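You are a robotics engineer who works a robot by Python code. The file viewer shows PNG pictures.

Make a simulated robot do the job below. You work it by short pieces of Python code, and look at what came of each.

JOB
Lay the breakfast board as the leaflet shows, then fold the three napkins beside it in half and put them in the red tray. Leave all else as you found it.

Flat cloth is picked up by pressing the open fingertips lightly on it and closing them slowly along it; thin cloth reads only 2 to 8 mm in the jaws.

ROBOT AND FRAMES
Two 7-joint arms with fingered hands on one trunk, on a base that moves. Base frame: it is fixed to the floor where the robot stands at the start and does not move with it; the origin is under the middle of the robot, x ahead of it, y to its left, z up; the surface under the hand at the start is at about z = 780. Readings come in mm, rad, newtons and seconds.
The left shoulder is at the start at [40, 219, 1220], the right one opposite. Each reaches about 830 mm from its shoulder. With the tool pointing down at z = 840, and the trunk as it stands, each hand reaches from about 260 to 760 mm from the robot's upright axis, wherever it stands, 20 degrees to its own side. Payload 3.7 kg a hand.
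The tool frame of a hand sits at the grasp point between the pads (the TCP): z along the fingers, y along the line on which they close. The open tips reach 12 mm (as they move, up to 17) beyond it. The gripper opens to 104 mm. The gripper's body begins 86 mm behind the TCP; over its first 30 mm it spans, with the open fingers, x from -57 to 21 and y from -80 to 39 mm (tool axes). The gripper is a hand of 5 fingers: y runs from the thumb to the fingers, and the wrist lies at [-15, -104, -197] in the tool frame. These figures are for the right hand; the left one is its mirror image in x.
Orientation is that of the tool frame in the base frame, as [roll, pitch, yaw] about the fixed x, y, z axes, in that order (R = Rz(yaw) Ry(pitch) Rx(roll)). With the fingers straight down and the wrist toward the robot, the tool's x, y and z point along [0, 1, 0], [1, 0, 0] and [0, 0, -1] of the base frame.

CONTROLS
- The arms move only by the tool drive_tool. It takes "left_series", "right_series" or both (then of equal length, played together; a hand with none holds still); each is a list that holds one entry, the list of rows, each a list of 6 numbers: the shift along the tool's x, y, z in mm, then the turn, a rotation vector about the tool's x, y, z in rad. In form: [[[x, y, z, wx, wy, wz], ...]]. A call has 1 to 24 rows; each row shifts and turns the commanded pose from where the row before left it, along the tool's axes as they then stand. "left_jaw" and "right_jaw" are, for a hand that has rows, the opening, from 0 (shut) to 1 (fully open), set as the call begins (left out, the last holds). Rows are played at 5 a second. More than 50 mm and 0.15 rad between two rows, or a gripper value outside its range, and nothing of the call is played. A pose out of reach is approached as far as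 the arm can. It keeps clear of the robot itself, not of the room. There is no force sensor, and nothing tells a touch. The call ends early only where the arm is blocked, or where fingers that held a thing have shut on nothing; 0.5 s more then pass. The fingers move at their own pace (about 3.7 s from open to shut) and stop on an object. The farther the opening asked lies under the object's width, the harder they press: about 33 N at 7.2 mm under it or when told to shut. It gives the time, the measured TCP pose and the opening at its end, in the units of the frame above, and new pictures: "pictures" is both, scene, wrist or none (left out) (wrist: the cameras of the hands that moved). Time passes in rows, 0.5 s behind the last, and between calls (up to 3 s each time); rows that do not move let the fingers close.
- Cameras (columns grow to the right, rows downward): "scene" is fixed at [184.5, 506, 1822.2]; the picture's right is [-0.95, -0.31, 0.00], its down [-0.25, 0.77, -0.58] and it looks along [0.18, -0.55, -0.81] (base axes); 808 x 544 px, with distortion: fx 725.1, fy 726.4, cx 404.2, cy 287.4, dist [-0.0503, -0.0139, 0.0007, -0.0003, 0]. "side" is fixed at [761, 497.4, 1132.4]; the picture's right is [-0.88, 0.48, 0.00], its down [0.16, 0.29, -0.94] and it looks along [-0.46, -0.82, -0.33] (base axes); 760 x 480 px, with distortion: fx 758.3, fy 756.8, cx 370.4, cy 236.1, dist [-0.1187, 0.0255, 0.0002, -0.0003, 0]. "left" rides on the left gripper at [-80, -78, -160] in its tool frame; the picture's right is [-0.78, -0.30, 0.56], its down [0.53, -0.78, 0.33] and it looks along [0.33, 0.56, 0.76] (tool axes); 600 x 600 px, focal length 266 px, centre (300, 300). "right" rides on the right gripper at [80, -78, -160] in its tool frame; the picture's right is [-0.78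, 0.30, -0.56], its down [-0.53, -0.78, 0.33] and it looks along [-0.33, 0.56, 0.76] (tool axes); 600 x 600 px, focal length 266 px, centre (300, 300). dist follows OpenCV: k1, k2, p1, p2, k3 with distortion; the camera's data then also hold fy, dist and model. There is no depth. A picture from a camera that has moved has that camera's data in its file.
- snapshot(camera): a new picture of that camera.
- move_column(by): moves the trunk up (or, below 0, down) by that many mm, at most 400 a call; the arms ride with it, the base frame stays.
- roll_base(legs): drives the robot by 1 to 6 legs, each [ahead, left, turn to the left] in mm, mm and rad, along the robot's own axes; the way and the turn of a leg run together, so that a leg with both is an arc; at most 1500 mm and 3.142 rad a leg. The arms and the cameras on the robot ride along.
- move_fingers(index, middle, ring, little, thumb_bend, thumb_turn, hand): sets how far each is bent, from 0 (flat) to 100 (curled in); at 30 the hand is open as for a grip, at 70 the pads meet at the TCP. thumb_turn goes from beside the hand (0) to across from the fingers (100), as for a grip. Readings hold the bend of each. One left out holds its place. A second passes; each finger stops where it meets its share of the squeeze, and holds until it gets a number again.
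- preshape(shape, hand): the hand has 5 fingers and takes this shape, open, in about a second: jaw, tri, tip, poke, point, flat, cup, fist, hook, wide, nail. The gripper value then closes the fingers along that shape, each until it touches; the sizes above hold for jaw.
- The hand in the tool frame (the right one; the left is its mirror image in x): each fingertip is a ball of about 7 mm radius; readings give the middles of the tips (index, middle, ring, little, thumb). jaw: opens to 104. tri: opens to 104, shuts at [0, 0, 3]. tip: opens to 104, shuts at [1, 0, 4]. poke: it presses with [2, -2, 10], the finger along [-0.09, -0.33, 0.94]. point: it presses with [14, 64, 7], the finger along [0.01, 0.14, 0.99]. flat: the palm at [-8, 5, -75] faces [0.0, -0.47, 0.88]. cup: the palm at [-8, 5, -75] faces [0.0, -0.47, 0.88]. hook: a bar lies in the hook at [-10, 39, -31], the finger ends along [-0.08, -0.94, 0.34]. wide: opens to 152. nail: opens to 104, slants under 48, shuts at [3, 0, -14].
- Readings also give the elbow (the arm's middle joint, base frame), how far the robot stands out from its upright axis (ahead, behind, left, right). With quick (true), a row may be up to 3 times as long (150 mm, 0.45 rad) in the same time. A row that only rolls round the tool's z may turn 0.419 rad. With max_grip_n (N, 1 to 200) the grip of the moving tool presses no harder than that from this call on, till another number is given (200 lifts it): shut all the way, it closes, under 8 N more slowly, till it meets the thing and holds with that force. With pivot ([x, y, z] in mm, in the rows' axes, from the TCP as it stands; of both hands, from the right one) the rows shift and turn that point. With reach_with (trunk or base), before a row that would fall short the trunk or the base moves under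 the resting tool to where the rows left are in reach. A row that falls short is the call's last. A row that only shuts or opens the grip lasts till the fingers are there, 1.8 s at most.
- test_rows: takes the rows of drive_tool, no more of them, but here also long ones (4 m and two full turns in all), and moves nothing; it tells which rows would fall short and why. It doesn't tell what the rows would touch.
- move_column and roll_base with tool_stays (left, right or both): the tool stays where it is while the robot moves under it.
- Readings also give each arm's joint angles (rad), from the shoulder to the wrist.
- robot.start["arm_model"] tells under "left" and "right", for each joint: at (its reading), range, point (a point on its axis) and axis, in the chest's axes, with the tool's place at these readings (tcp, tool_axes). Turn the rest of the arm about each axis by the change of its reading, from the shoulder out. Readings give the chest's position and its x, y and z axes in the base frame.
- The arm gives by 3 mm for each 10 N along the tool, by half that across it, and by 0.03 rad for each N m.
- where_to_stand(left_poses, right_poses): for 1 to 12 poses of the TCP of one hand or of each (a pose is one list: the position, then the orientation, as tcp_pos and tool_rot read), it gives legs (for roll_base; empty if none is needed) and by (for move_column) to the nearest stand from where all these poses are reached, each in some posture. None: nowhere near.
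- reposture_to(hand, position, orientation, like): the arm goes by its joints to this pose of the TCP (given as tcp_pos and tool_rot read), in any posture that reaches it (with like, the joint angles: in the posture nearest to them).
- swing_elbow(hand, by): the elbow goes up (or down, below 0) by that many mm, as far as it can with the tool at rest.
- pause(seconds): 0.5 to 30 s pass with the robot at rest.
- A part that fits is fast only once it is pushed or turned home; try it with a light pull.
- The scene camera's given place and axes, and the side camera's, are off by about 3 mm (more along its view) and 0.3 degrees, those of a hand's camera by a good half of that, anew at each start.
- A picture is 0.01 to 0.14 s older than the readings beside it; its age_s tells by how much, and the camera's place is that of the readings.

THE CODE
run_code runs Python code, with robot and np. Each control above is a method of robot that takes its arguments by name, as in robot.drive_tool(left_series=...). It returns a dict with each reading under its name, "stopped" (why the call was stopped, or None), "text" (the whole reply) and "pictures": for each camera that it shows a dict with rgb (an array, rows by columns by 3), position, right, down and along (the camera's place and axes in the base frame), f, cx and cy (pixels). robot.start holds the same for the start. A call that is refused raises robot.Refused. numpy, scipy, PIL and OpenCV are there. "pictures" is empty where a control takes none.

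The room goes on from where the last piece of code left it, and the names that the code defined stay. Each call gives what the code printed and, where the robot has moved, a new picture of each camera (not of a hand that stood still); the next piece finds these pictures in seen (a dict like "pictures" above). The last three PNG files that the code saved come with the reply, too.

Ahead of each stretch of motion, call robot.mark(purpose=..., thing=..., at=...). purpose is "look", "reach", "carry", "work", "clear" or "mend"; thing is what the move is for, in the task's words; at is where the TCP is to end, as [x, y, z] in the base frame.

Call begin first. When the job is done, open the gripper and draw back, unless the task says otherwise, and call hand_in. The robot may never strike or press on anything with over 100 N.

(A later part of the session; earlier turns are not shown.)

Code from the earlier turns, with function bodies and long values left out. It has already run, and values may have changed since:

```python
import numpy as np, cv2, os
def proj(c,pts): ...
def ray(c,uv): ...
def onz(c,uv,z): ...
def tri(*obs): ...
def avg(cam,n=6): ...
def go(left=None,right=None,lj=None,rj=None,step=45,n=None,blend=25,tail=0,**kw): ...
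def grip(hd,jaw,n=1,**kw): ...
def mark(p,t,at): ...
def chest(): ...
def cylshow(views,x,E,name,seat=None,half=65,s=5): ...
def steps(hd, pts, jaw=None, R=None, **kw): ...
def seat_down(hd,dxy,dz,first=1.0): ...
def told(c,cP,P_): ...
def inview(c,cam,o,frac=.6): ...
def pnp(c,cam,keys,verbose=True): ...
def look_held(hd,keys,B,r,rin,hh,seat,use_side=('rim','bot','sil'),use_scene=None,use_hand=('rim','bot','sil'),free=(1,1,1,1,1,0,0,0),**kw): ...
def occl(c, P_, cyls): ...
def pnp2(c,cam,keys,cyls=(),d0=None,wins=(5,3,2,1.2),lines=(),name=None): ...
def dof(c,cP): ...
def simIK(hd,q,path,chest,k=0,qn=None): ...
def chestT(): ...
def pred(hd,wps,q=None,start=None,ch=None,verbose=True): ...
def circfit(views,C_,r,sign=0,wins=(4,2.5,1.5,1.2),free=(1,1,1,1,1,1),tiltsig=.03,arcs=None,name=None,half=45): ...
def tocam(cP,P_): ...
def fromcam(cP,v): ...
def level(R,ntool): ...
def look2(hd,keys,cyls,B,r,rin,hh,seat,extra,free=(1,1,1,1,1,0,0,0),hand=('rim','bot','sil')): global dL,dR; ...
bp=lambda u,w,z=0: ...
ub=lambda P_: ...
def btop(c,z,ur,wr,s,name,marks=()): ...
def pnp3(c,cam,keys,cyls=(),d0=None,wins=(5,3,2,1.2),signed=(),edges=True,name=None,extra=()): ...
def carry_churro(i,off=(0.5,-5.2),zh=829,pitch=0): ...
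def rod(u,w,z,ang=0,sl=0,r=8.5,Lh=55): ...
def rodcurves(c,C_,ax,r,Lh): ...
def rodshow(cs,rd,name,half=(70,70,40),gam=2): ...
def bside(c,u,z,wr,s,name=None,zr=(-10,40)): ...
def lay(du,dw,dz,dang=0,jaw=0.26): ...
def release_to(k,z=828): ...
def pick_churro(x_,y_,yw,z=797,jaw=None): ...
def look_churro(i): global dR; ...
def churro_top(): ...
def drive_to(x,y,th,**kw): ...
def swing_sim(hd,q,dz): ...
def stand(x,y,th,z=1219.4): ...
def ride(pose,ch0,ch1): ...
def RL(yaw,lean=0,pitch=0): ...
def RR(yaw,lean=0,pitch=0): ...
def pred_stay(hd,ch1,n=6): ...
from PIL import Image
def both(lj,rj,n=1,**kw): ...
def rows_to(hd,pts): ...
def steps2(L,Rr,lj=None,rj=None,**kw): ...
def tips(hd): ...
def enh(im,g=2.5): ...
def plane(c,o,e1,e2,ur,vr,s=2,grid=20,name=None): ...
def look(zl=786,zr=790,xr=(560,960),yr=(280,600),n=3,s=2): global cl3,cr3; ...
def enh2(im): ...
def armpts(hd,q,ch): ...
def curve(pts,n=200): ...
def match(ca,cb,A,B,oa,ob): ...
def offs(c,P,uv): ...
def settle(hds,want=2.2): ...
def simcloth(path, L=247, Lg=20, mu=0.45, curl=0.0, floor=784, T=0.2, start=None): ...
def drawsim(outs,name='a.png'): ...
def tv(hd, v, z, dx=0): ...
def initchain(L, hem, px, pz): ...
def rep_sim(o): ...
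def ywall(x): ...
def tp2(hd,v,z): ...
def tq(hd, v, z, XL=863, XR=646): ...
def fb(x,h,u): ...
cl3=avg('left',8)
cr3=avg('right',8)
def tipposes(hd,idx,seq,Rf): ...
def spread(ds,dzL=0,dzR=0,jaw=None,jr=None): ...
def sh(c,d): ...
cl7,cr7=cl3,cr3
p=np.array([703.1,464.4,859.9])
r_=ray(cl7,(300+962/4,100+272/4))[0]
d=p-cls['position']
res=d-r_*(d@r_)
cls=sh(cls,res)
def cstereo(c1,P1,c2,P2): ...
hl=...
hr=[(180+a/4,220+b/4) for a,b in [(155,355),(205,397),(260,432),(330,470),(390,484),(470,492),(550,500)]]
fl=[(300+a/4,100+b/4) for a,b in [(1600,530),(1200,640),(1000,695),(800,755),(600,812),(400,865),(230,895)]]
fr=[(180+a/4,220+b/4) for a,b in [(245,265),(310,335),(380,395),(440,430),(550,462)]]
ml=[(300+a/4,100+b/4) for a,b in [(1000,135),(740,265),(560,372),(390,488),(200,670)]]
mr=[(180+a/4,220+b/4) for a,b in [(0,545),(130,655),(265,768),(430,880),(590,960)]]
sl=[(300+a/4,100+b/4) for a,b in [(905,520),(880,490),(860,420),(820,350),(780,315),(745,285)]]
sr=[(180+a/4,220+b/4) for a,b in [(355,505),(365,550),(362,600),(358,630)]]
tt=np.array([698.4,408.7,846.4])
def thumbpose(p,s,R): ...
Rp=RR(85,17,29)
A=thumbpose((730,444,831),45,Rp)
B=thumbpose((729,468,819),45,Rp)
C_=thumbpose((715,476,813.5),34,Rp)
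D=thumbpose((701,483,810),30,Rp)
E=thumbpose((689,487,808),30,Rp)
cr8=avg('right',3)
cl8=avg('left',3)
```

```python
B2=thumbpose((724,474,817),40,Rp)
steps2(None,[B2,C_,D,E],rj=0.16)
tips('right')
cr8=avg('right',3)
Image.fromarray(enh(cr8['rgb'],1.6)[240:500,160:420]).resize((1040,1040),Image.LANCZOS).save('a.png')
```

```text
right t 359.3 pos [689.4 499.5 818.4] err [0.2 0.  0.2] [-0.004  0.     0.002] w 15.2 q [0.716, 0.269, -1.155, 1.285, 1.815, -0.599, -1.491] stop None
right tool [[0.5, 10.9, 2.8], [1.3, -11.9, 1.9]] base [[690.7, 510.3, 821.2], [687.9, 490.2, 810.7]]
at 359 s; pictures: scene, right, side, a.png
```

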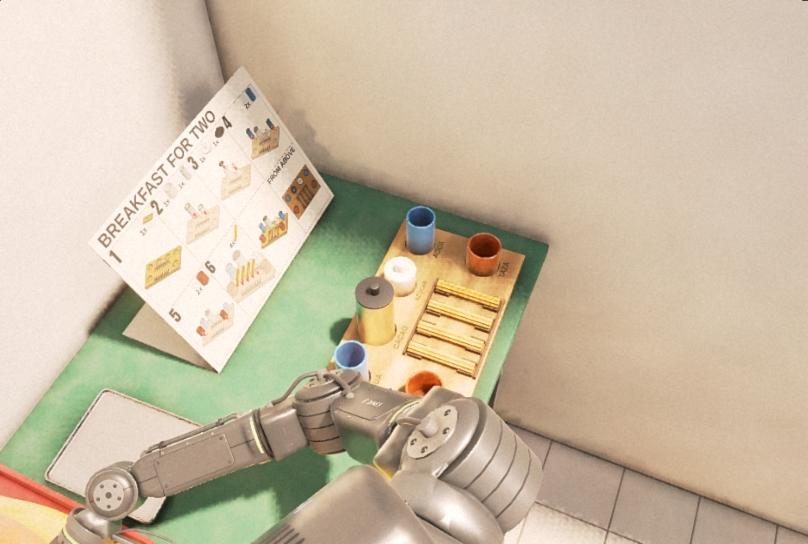

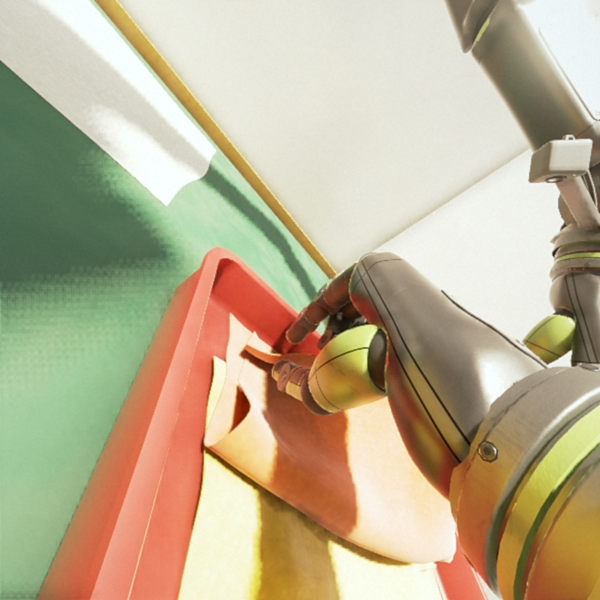

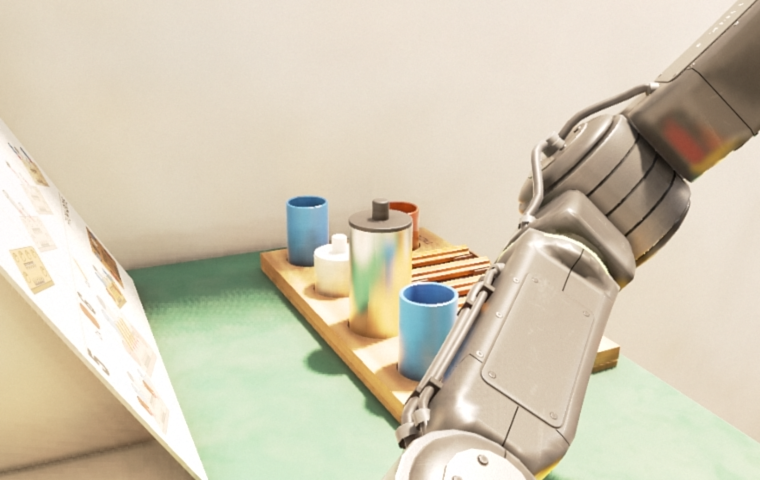

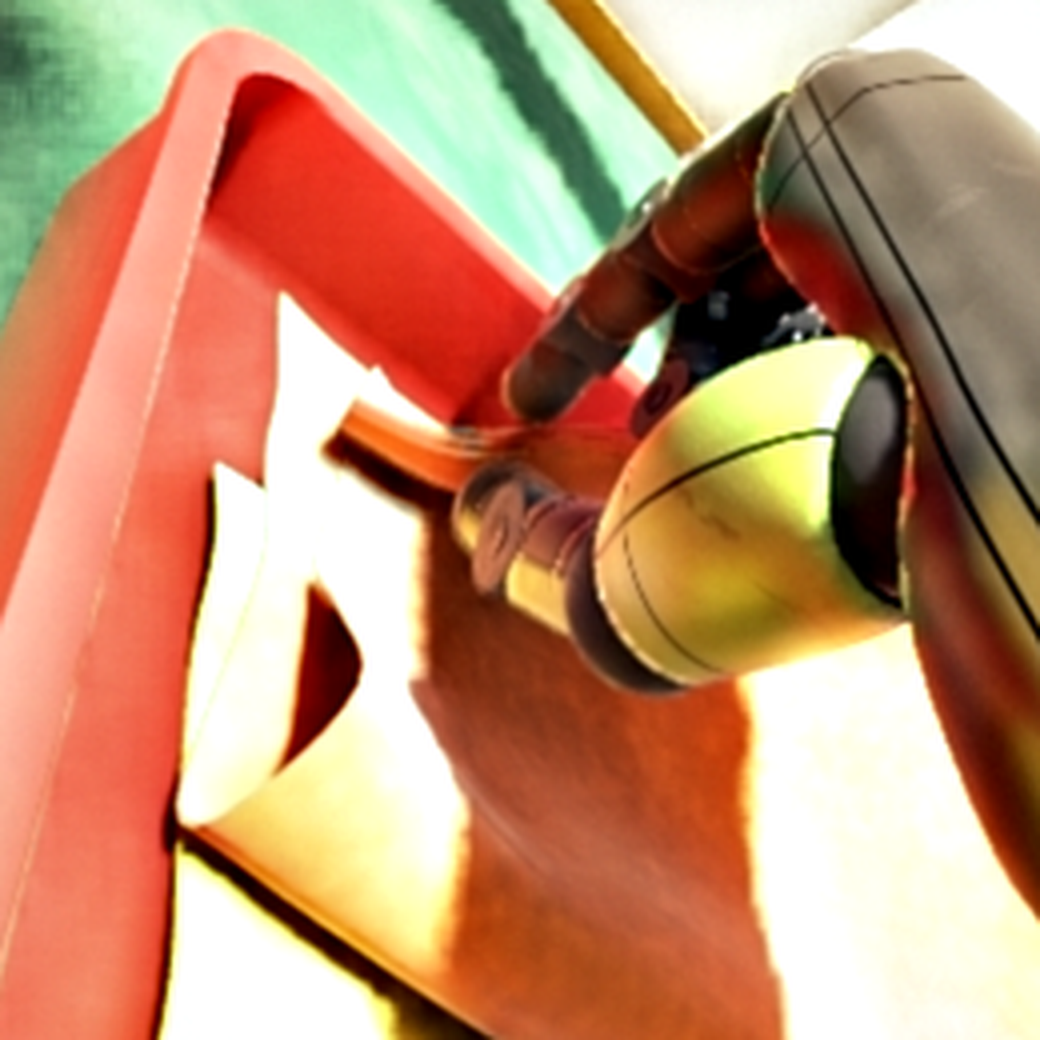

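```python
cr8=avg('right',8)
Image.fromarray(cr8['rgb'][310:400,220:340]).resize((1200,900),Image.BICUBIC).save('a.png')
def onx(c,uv,x):
    r=ray(c,uv)[0]; return c['position']+r*(x-c['position'][0])/r[0]
for nm,uv,xs in [('corner',(330,452),(656,660,664)),('crest end',(355,402),(660,665,670)),('apex',(375,370),(668,674,680)),('hem@thumb',(455,492),(678,683,688)),('crest',(470,452),(678,683,688)),('crest2',(540,432),(690,700,710)),('crest3',(625,432),(700,715,730))]:
    print(nm,[onx(cr8,(160+uv[0]/4,240+uv[1]/4),x).round().tolist() for x in xs])
```

```text
corner [[656.0, 488.0, 800.0], [660.0, 493.0, 796.0], [664.0, 497.0, 792.0]]
crest end [[660.0, 500.0, 802.0], [665.0, 506.0, 797.0], [670.0, 511.0, 793.0]]
apex [[668.0, 514.0, 799.0], [674.0, 521.0, 794.0], [680.0, 528.0, 789.0]]
hem@thumb [[678.0, 488.0, 807.0], [683.0, 492.0, 804.0], [688.0, 496.0, 800.0]]
crest [[678.0, 494.0, 811.0], [683.0, 498.0, 808.0], [688.0, 503.0, 804.0]]
crest2 [[690.0, 500.0, 819.0], [700.0, 509.0, 813.0], [710.0, 518.0, 807.0]]
crest3 [[700.0, 499.0, 830.0], [715.0, 512.0, 824.0], [730.0, 524.0, 817.0]]
at 360 s; pictures: a.png
```

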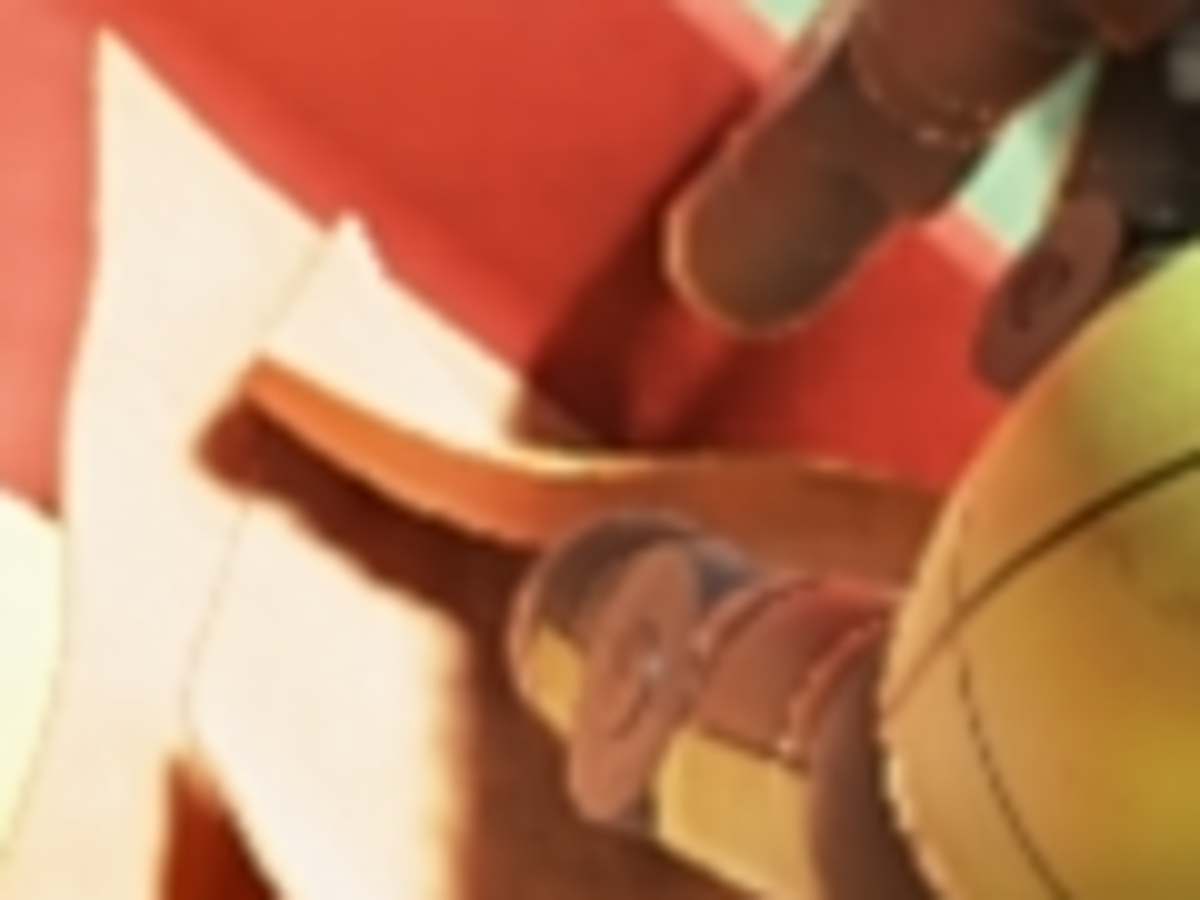

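```python
def cpose(c,R): return (np.array(c,float)-R@np.array([0.8,-0.5,3.5]),R)
mark('mend','cream napkin',(688,490,850))
P1=cpose((690,500,812.5),RR(85,17,23)); P2=cpose((690,500,809),RR(85,17,17))
steps2(None,[P1,P2,P2,P2],rj=0.0,max_grip_n=9)
grip('right',0.0,3); tips('right')
steps2(None,[cpose((689,499,816),RR(85,16,17)),cpose((687,495,830),RR(85,15,15)),cpose((683,489,848),RR(85,13,12))])
tips('right')
cr8=avg('right',4); cl8=avg('left',3)
Image.fromarray(cr8['rgb'][270:510,160:400]).resize((960,960),Image.BICUBIC).save('a.png')
```

```text
right t 360.9 pos [690.2 499.6 813.4] err [0.5 0.1 0.8] [-0.    -0.002  0.003] w 0.0 q [0.871, 0.265, -1.353, 1.342, 1.517, -0.562, -1.087] stop None
right t 362.0 pos [690.3 499.7 813.1] err [0.6 0.2 0.5] [-0.    -0.002  0.001] w 0.0 q [0.869, 0.265, -1.353, 1.34, 1.517, -0.562, -1.091] stop None
right tool [[3.1, 5.8, 5.2], [0.3, -7.3, 3.8]] base [[689.5, 507.1, 809.2], [690.6, 493.8, 807.4]]
right t 363.1 pos [683.  488.8 852. ] err [0.  0.1 0.4] [ 0.001 -0.004  0.003] w 0.0 q [1.005, 0.298, -1.405, 1.443, 1.468, -0.681, -0.864] stop None
right tool [[3.1, 5.8, 5.2], [0.3, -7.3, 3.8]] base [[681.8, 495.8, 847.6], [683.0, 482.4, 846.8]]
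at 363 s; pictures: scene, right, side, a.png
```

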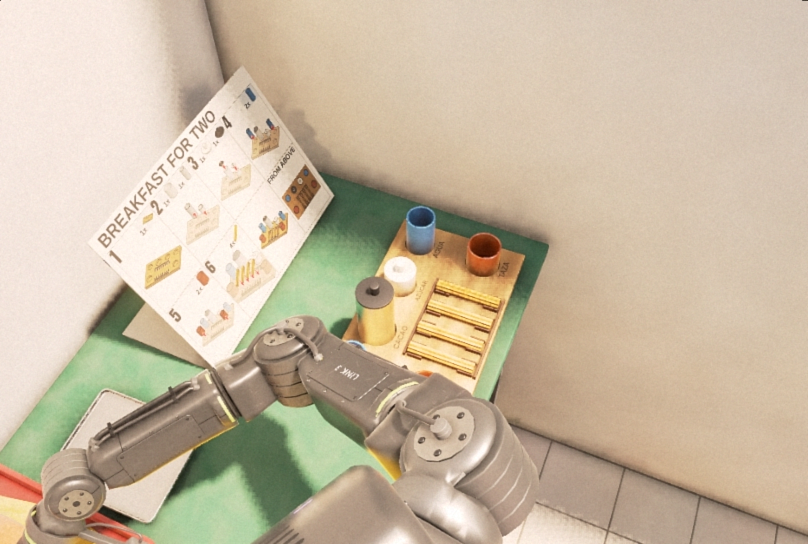

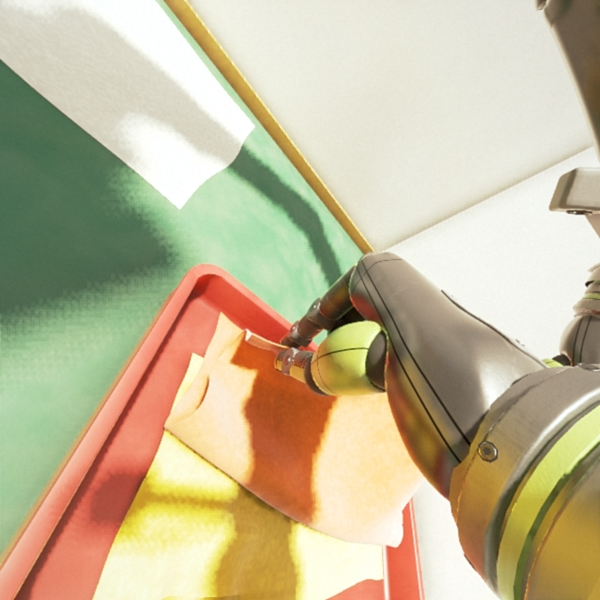

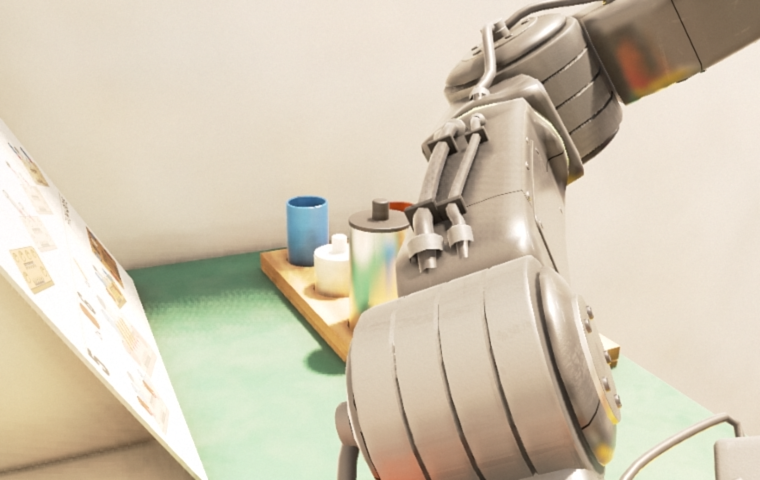

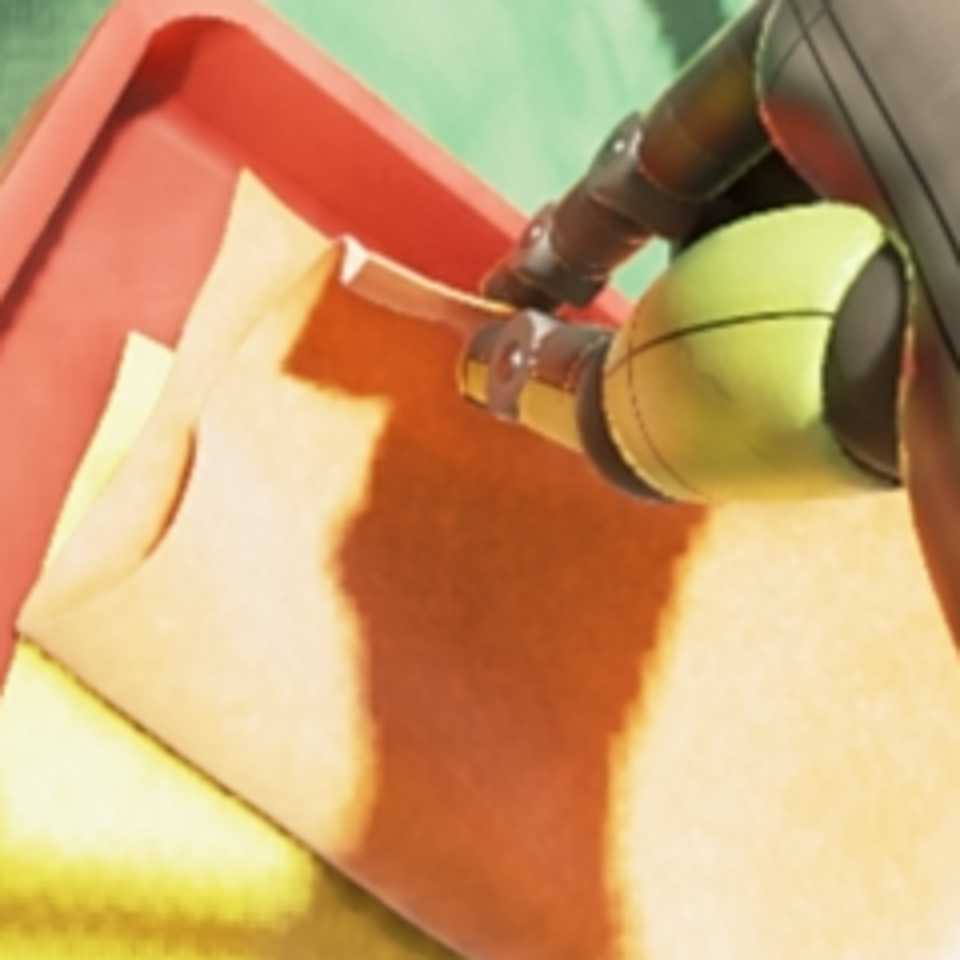

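```python
import time
t0=time.time()
pathA=[(-40,1072),(-38,1045),(-20,1025),(10,1008),(45,994),(80,978),(112,960),(140,940),(162,922),(175,905),(172,895),(150,880),(125,862),(98,843),(72,827),(48,814),(32,806)]
res={}
for mu in (0.3,0.7):
    o=simcloth(pathA,L=247,Lg=20,mu=mu,floor=788); res[mu]=o
    print(mu,[(int(P[-1,0]),int(P[-1,1]),int(P[:,0].max())) for P in o])
print(time.time()-t0)
```

```text
0.3 [(-39, 797, -38), (-40, 788, -20), (-41, 788, 10), (-45, 789, 45), (-55, 788, 80), (-53, 788, 112), (-42, 788, 140), (-22, 792, 162), (-17, 823, 175), (8, 790, 173), (9, 788, 170), (8, 788, 170), (8, 788, 166), (8, 788, 153), (8, 788, 139), (8, 788, 136)]
0.7 [(-39, 797, -38), (-40, 788, -20), (-44, 788, 10), (-47, 788, 45), (-50, 788, 80), (-52, 788, 112), (-46, 788, 140), (-31, 789, 162), (-25, 800, 175), (-20, 820, 172), (0, 816, 151), (0, 816, 152), (0, 816, 151), (0, 815, 139), (0, 815, 125), (0, 815, 122)]
6.342739105224609
at 363 s; pictures: none, as the robot has not moved
```

```python
var={'B':[(-40,1072),(-35,1048),(0,1035),(40,1024),(75,1010),(105,992),(128,968),(148,942),(163,915),(170,893),(150,880),(125,862),(98,843),(72,827),(48,814),(30,806)],
'C':[(-40,1072),(-35,1048),(0,1035),(40,1022),(75,1004),(108,984),(135,962),(158,938),(173,914),(176,893),(152,880),(125,862),(98,843),(72,827),(48,814),(30,806)]}
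outs=[]
for k,pth in var.items():
    for mu in (0.3,0.5,0.8):
        o=simcloth(pth,L=247,Lg=20,mu=mu,floor=786); outs.append(o)
        print(k,mu,[(int(P[-1,0]),int(P[-1,1]),int(P[:,0].max())) for P in o][2:])
drawsim(outs[:3],'a.png')
```

```text
B 0.3 [(-21, 787, 40), (-19, 787, 75), (-21, 789, 105), (-23, 796, 128), (-28, 804, 148), (-28, 816, 163), (6, 808, 170), (4, 786, 165), (4, 786, 167), (4, 786, 163), (4, 786, 149), (4, 786, 135), (4, 786, 133)]
B 0.5 [(-21, 787, 40), (-19, 786, 75), (-21, 789, 105), (-23, 794, 128), (-27, 802, 148), (-29, 813, 163), (10, 818, 170), (0, 808, 152), (0, 808, 157), (0, 808, 154), (0, 808, 146), (0, 808, 133), (0, 807, 122)]
B 0.8 [(-21, 787, 40), (-19, 786, 75), (-21, 789, 105), (-23, 794, 128), (-27, 802, 148), (-29, 813, 163), (-5, 826, 170), (0, 816, 150), (0, 813, 152), (0, 812, 151), (0, 812, 140), (0, 812, 126), (0, 812, 121)]
C 0.3 [(-24, 787, 40), (-26, 786, 75), (-25, 786, 108), (-25, 789, 135), (-21, 798, 158), (-3, 826, 173), (14, 788, 177), (14, 786, 172), (14, 786, 173), (14, 786, 168), (14, 786, 157), (14, 786, 143), (14, 786, 136)]
C 0.5 [(-24, 787, 40), (-26, 786, 75), (-25, 786, 108), (-25, 789, 135), (-23, 795, 158), (-27, 815, 173), (1, 798, 176), (1, 786, 163), (1, 786, 165), (1, 786, 160), (1, 786, 149), (1, 786, 131), (1, 786, 131)]
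C 0.8 [(-25, 787, 40), (-26, 786, 75), (-25, 786, 108), (-25, 789, 135), (-24, 795, 158), (-29, 812, 173), (5, 819, 176), (0, 808, 153), (0, 808, 157), (0, 808, 154), (0, 808, 146), (0, 808, 133), (0, 807, 122)]
at 363 s; pictures: a.png
```

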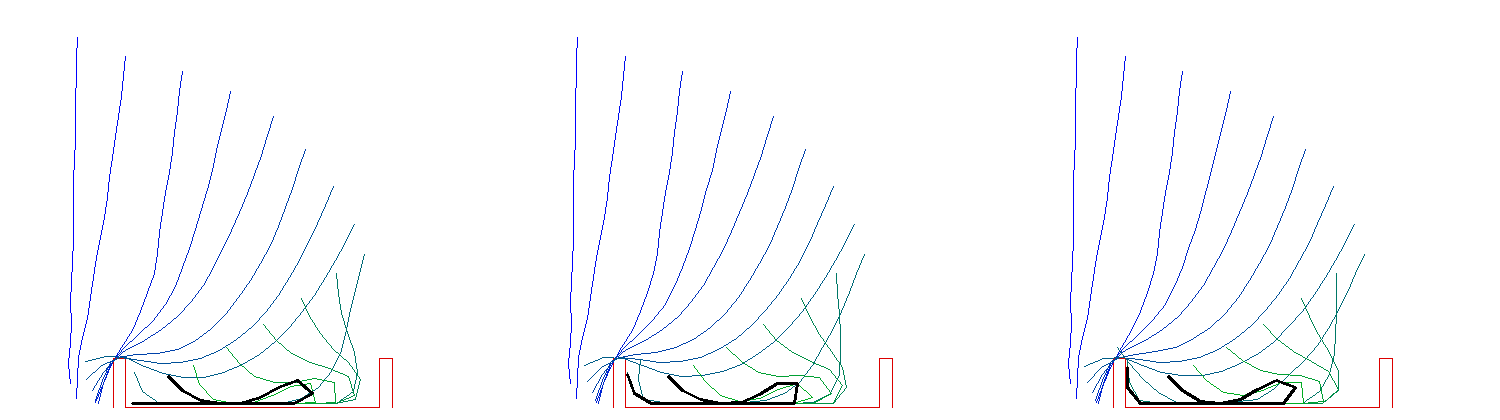

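```python
pth=[(-40,1072),(-35,1048),(0,1035),(40,1024),(75,1008),(108,989),(138,967),(163,943),(180,920),(185,898),(160,882),(130,864),(100,845),(72,827),(48,814),(30,806)]
for mu in (0.3,0.5,0.8):
    o=simcloth(pth,L=247,Lg=20,mu=mu,floor=786)
    print(mu,[(int(P[-1,0]),int(P[-1,1]),int(P[:,0].max())) for P in o][4:])
XL2,XR2=874,664
def tq2(hd,v,z):
    x=(XL2 if hd=='left' else XR2)+0.078*(60-v); y=ywall(x)-v
    return np.array((x,y-6-2,z+4) if hd=='left' else (x+5,y+8,z+9))
up=[(35,925),(40,1000),(30,1055)]+pth[:10]
RLc=RL(-94.5,26,0); RRc=RR(85.5,10,6)
WL=[(tq2('left',*p),RLc) for p in up]; WR=[(tq2('right',*p),RRc) for p in up]
pred('left',WL); pred('right',WR)
for w in (WL[3],WL[-1]):
    print([(nm,(w[0]+w[1]@v).round().tolist()) for nm,v in (('cam',[-80,-78,-160]),('little',[53,20,-45]),('body',[57,0,-86]))],'wall',890+0.08*w[0][1])
```

```text
0.3 [(-22, 787, 108), (-22, 793, 138), (-21, 813, 163), (26, 795, 180), (33, 786, 185), (32, 786, 180), (32, 786, 180), (32, 786, 177), (32, 786, 162), (32, 786, 151), (32, 786, 147)]
0.5 [(-22, 787, 108), (-22, 793, 138), (-28, 808, 163), (11, 806, 180), (19, 786, 185), (19, 786, 178), (19, 786, 177), (19, 786, 171), (19, 786, 157), (19, 786, 146), (19, 786, 137)]
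0.8 [(-22, 787, 108), (-22, 792, 138), (-28, 807, 163), (-4, 825, 180), (8, 786, 185), (9, 786, 170), (8, 786, 171), (8, 786, 166), (8, 786, 153), (8, 786, 139), (8, 786, 135)]
[876. 458. 929.] q [ 1.27  0.52 -1.38  1.14  1.62 -0.77 -1.11] elb [ 599.  768. 1139.] ey 761.0 768.0 ez 1132.0 margin j2 0.90 res 0.0
[ 876.  453. 1004.] q [ 1.4   0.54 -1.37  1.2   1.62 -0.89 -1.02] elb [ 606.  772. 1175.] ey 768.0 772.0 ez 1139.0 margin j2 0.92 res 0.0
[ 876.  463. 1059.] q [ 1.49  0.56 -1.34  1.21  1.66 -0.98 -1.  ] elb [ 607.  778. 1201.] ey 772.0 778.0 ez 1175.0 margin j2 0.94 res 0.0
[ 882.  532. 1076.] q [ 1.49  0.7  -1.29  1.24  1.74 -1.06 -1.12] elb [ 591.  821. 1205.] ey 778.0 821.0 ez 1201.0 margin j6 0.95 res 0.0
[ 881.  527. 1052.] q [ 1.45  0.7  -1.3   1.25  1.73 -1.01 -1.12] elb [ 591.  820. 1194.] ey 820.0 821.0 ez 1194.0 margin j6 0.95 res 0.0
[ 879.  492. 1039.] q [ 1.44  0.63 -1.33  1.24  1.68 -0.96 -1.06] elb [ 599.  799. 1190.] ey 799.0 820.0 ez 1190.0 margin j6 1.00 res 0.0
[ 876.  453. 1028.] q [ 1.44  0.54 -1.36  1.21  1.63 -0.93 -1.  ] elb [ 607.  772. 1187.] ey 772.0 799.0 ez 1187.0 margin j2 0.94 res 0.0
[ 873.  418. 1012.] q [ 1.43  0.46 -1.38  1.16  1.59 -0.88 -0.96] elb [ 612.  746. 1181.] ey 746.0 772.0 ez 1181.0 margin j2 0.86 res 0.0
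[870. 385. 993.] q [ 1.41  0.37 -1.4   1.09  1.56 -0.84 -0.94] elb [ 615.  718. 1173.] ey 718.0 746.0 ez 1173.0 margin j2 0.77 res 0.0
[868. 355. 971.] q [ 1.38  0.28 -1.42  1.01  1.54 -0.8  -0.94] elb [ 615.  690. 1164.] ey 690.0 718.0 ez 1164.0 margin j2 0.68 res 0.0
[866. 330. 947.] q [ 1.35  0.19 -1.43  0.91  1.53 -0.76 -0.96] elb [ 611.  663. 1152.] ey 663.0 690.0 ez 1152.0 margin j2 0.59 res 0.0
[865. 313. 924.] q [ 1.31  0.12 -1.43  0.81  1.53 -0.73 -1.01] elb [ 606.  641. 1141.] ey 641.0 663.0 ez 1141.0 margin j2 0.52 res 0.0
[864. 308. 902.] q [ 1.28  0.08 -1.43  0.74  1.55 -0.7  -1.06] elb [ 601.  629. 1131.] ey 629.0 641.0 ez 1131.0 margin j2 0.48 res 0.0
[671. 490. 934.] q [ 1.2   0.29 -1.4   1.57  1.46 -0.89 -0.61] elb [ 472.  128. 1110.] ey 128.0 133.0 ez 1056.0 margin j2 0.69 res 0.0
[ 671.  485. 1009.] q [ 1.32  0.31 -1.33  1.63  1.54 -1.   -0.53] elb [ 481.  121. 1148.] ey 121.0 128.0 ez 1110.0 margin j2 0.69 res 0.0
[ 671.  495. 1064.] q [ 1.42  0.27 -1.28  1.61  1.59 -1.07 -0.48] elb [ 492.  131. 1179.] ey 121.0 131.0 ez 1148.0 margin j2 0.67 res 0.0
[ 677.  564. 1081.] q [ 1.48  0.07 -1.3   1.47  1.56 -1.06 -0.41] elb [ 514.  190. 1195.] ey 131.0 190.0 ez 1179.0 margin j2 0.47 res 0.0
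[ 676.  560. 1057.] q [ 1.44  0.09 -1.32  1.49  1.53 -1.03 -0.42] elb [ 511.  184. 1181.] ey 184.0 190.0 ez 1181.0 margin j2 0.47 res 0.0
[ 674.  525. 1044.] q [ 1.4   0.19 -1.32  1.57  1.54 -1.03 -0.46] elb [ 500.  154. 1171.] ey 154.0 184.0 ez 1171.0 margin j2 0.49 res 0.0
[ 671.  485. 1033.] q [ 1.37  0.31 -1.31  1.63  1.57 -1.03 -0.52] elb [ 484.  121. 1162.] ey 121.0 154.0 ez 1162.0 margin j2 0.59 res 0.0
[ 668.  450. 1017.] q [ 1.32  0.4  -1.3   1.67  1.59 -1.02 -0.59] elb [ 467.   95. 1152.] ey 95.0 121.0 ez 1152.0 margin j2 0.71 res 0.0
[665. 417. 998.] q [ 1.28  0.49 -1.3   1.7   1.62 -1.01 -0.67] elb [ 448.   73. 1141.] ey 73.0 95.0 ez 1141.0 margin j2 0.80 res 0.0
[663. 388. 976.] q [ 1.23  0.56 -1.29  1.7   1.64 -1.   -0.76] elb [ 430.   56. 1131.] ey 56.0 73.0 ez 1131.0 margin j4 0.81 res 0.0
[661. 363. 952.] q [ 1.17  0.61 -1.29  1.69  1.66 -0.98 -0.86] elb [ 414.   44. 1121.] ey 44.0 56.0 ez 1121.0 margin j4 0.81 res 0.0
[660. 346. 929.] q [ 1.13  0.65 -1.29  1.67  1.68 -0.96 -0.93] elb [ 403.   38. 1111.] ey 38.0 44.0 ez 1111.0 margin j4 0.82 res 0.0
[659. 341. 907.] q [ 1.09  0.65 -1.3   1.64  1.67 -0.94 -0.99] elb [ 398.   39. 1102.] ey 38.0 39.0 ez 1102.0 margin j4 0.85 res 0.0
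[('cam', [746.0, 621.0, 1185.0]), ('little', [908.0, 510.0, 1140.0]), ('body', [895.0, 531.0, 1178.0])] wall 932.568768
[('cam', [729.0, 397.0, 1011.0]), ('little', [891.0, 286.0, 966.0]), ('body', [878.0, 307.0, 1004.0])] wall 914.67828
at 363 s; pictures: none, as the robot has not moved
```

```python
XL2,XR2=872,668
RLc=RL(-94.5,21,0); RRc=RR(85.5,14,6)
up=[(35,925),(42,990),(35,1052),(-5,1076),(-40,1072)]
WL=[(tq2('left',*p),RLc) for p in up]; WR=[(tq2('right',*p),RRc) for p in up]
# first bring the right hand level with the left
WL[0]=(np.array([866,456,915.]),RLc); WR[0]=(np.array([673,487,915.]),RRc)
mark('mend','cream napkin',WL[-1][0])
go(left=WL[:1],right=WR[:1],n=3)
go(left=WL[1:],right=WR[1:],n=11,blend=30)
tips('left'); tips('right')
look(788,793,n=3)
Image.fromarray(np.hstack([cl3['rgb'],cr3['rgb']])).save('a.png')
```

```text
left t 364.1 pos [866.5 455.9 914.5] err [ 0.5 -0.1 -0.5] [ 0.001 -0.002  0.005] w 0.0 q [1.262, 0.499, -1.374, 1.1, 1.66, -0.827, -1.115] stop None
right t 364.1 pos [673.1 487.4 915.7] err [0.1 0.4 0.7] [ 0.003 -0.001 -0.002] w 0.0 q [1.15, 0.312, -1.412, 1.613, 1.337, -0.831, -0.585] stop None
left t 367.4 pos [ 879.6  531.7 1075.9] err [-0.2 -0.6 -0.1] [ 0.001 -0.004  0.003] w 0.0 q [1.518, 0.668, -1.295, 1.168, 1.791, -1.136, -1.115] stop None
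right t 367.4 pos [ 681.   564.8 1081.8] err [0.2 0.6 0.8] [-0.001 -0.002 -0.   ] w 0.0 q [1.48, 0.08, -1.304, 1.524, 1.477, -1.038, -0.372] stop None
left tool [[-1.9, 3.9, 4.1], [0.5, -6.2, 5.4]] base [[879.0, 527.8, 1071.4], [882.5, 537.7, 1071.1]]
right tool [[3.1, 5.8, 5.2], [0.3, -7.3, 3.8]] base [[679.8, 571.3, 1076.6], [681.1, 557.9, 1077.3]]
at 368 s; pictures: scene, right, left, side, b.png, a.png
```

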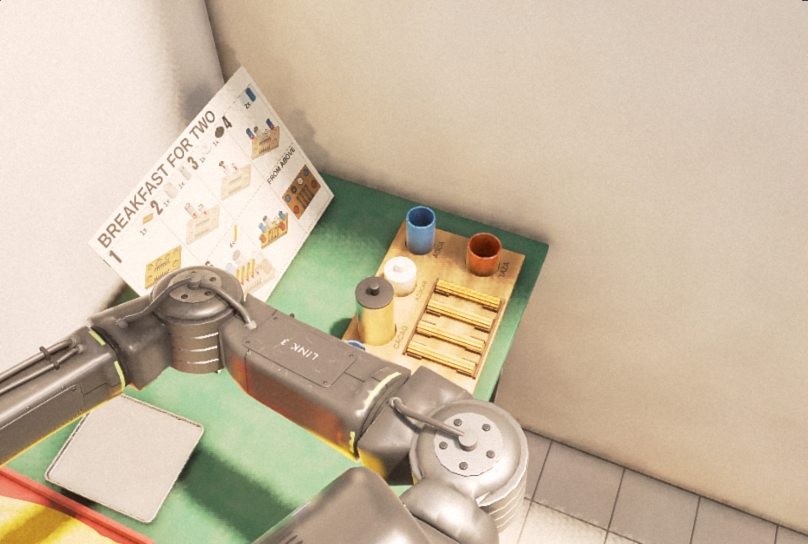

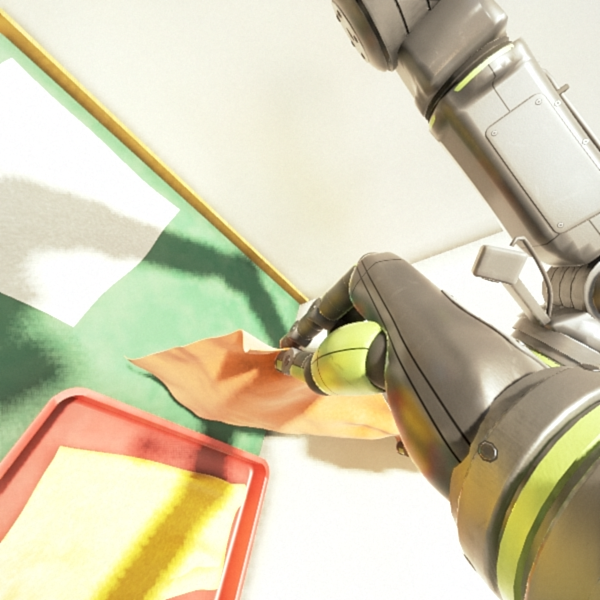

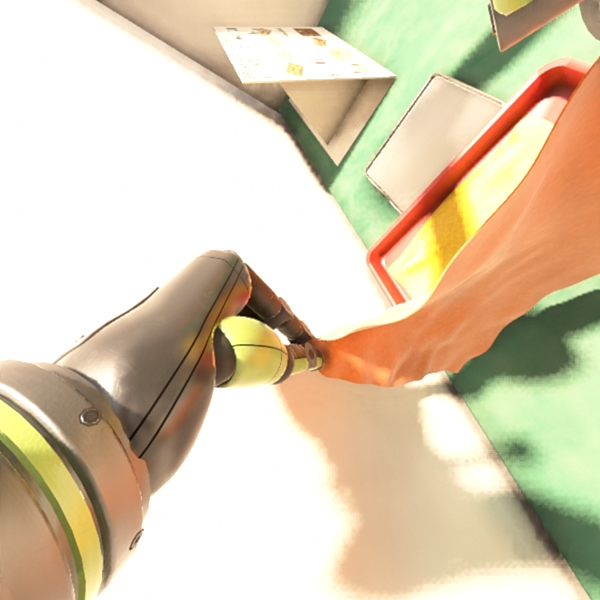

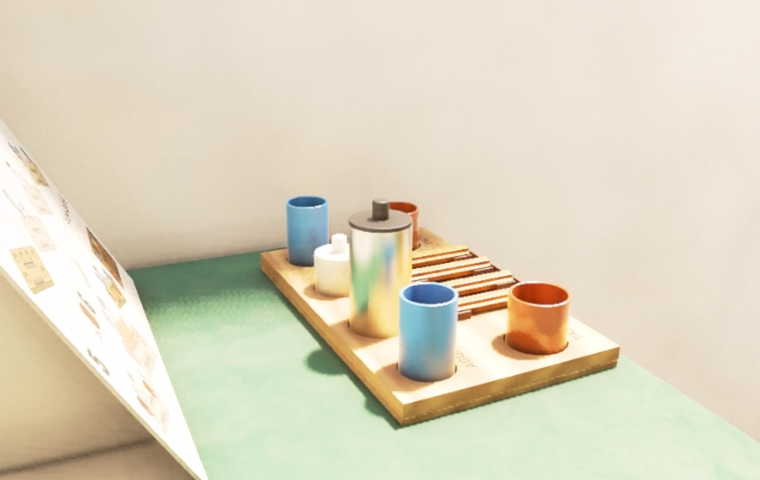

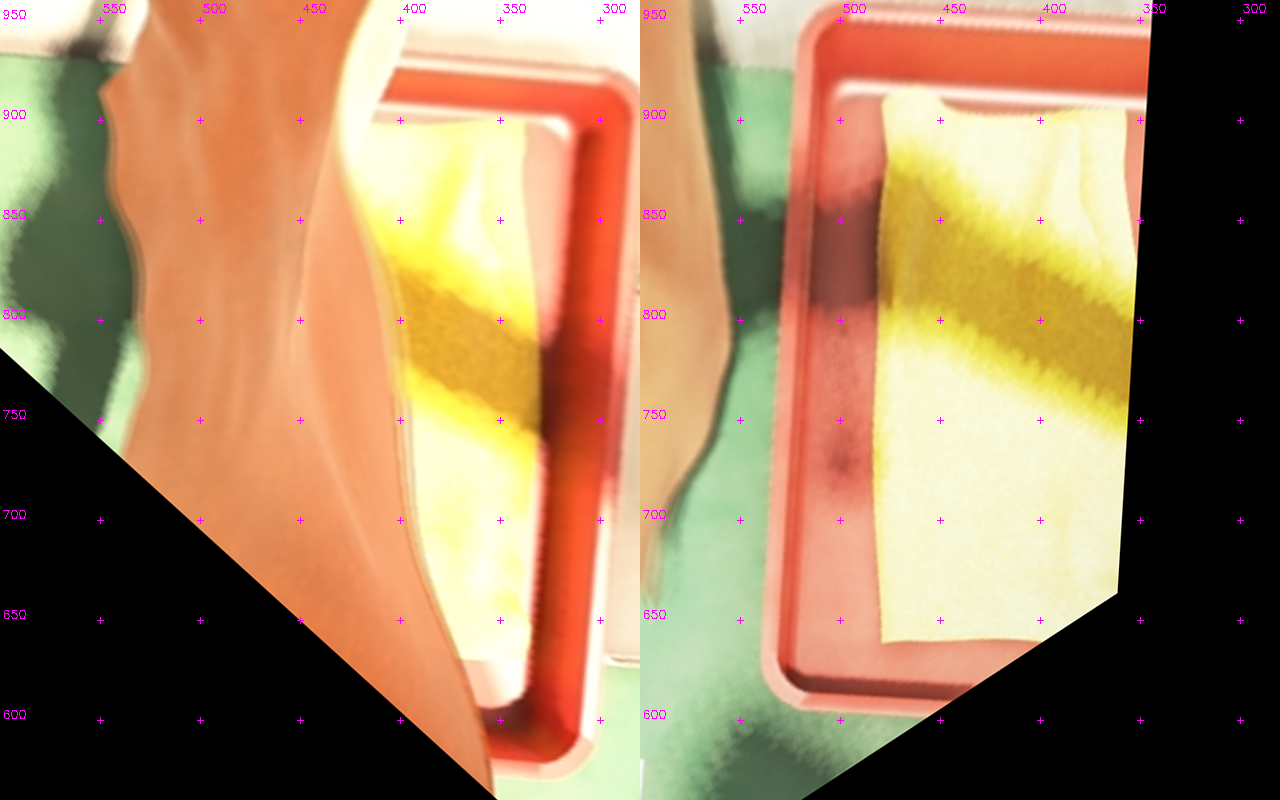

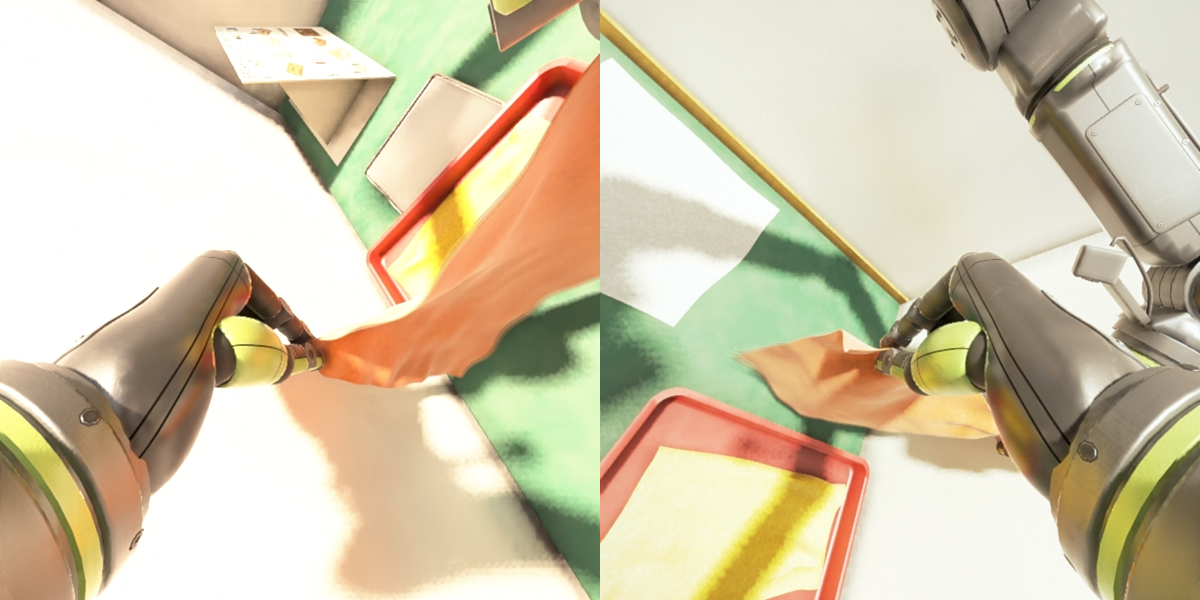

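```python
XL2,XR2=873,665
comb=[(-39,1060),(-32,1046),(-5,1036),(32,1026),(68,1011),(102,993),(132,972),(157,949),(174,926),(182,908),(184,898)]
mark('carry','cream napkin',tq2('left',*comb[-1]))
steps2([tuple(tq2('left',*p)) for p in comb],[tuple(tq2('right',*p)) for p in comb])
tips('left'); tips('right')
look(790,795,n=3)
Image.fromarray(np.hstack([cl3['rgb'],cr3['rgb']])).save('a.png')
```

```text
left t 371.2 pos [864.4 308.2 902.6] err [ 1.1 -1.4  0.6] [ 0.003 -0.002  0.004] w 0.0 q [1.3, 0.031, -1.407, 0.614, 1.658, -0.784, -1.143] stop None
right t 371.2 pos [660.4 341.7 908.1] err [ 0.1 -0.1  1.1] [-0.001  0.    -0.001] w 0.0 q [1.089, 0.67, -1.321, 1.703, 1.6, -0.871, -0.949] stop None
left tool [[-1.9, 3.9, 4.1], [0.5, -6.2, 5.4]] base [[863.8, 304.3, 898.1], [867.3, 314.2, 897.8]]
right tool [[3.1, 5.8, 5.2], [0.3, -7.3, 3.8]] base [[659.2, 348.2, 902.9], [660.5, 334.8, 903.6]]
at 371 s; pictures: scene, right, left, side, b.png, a.png
```

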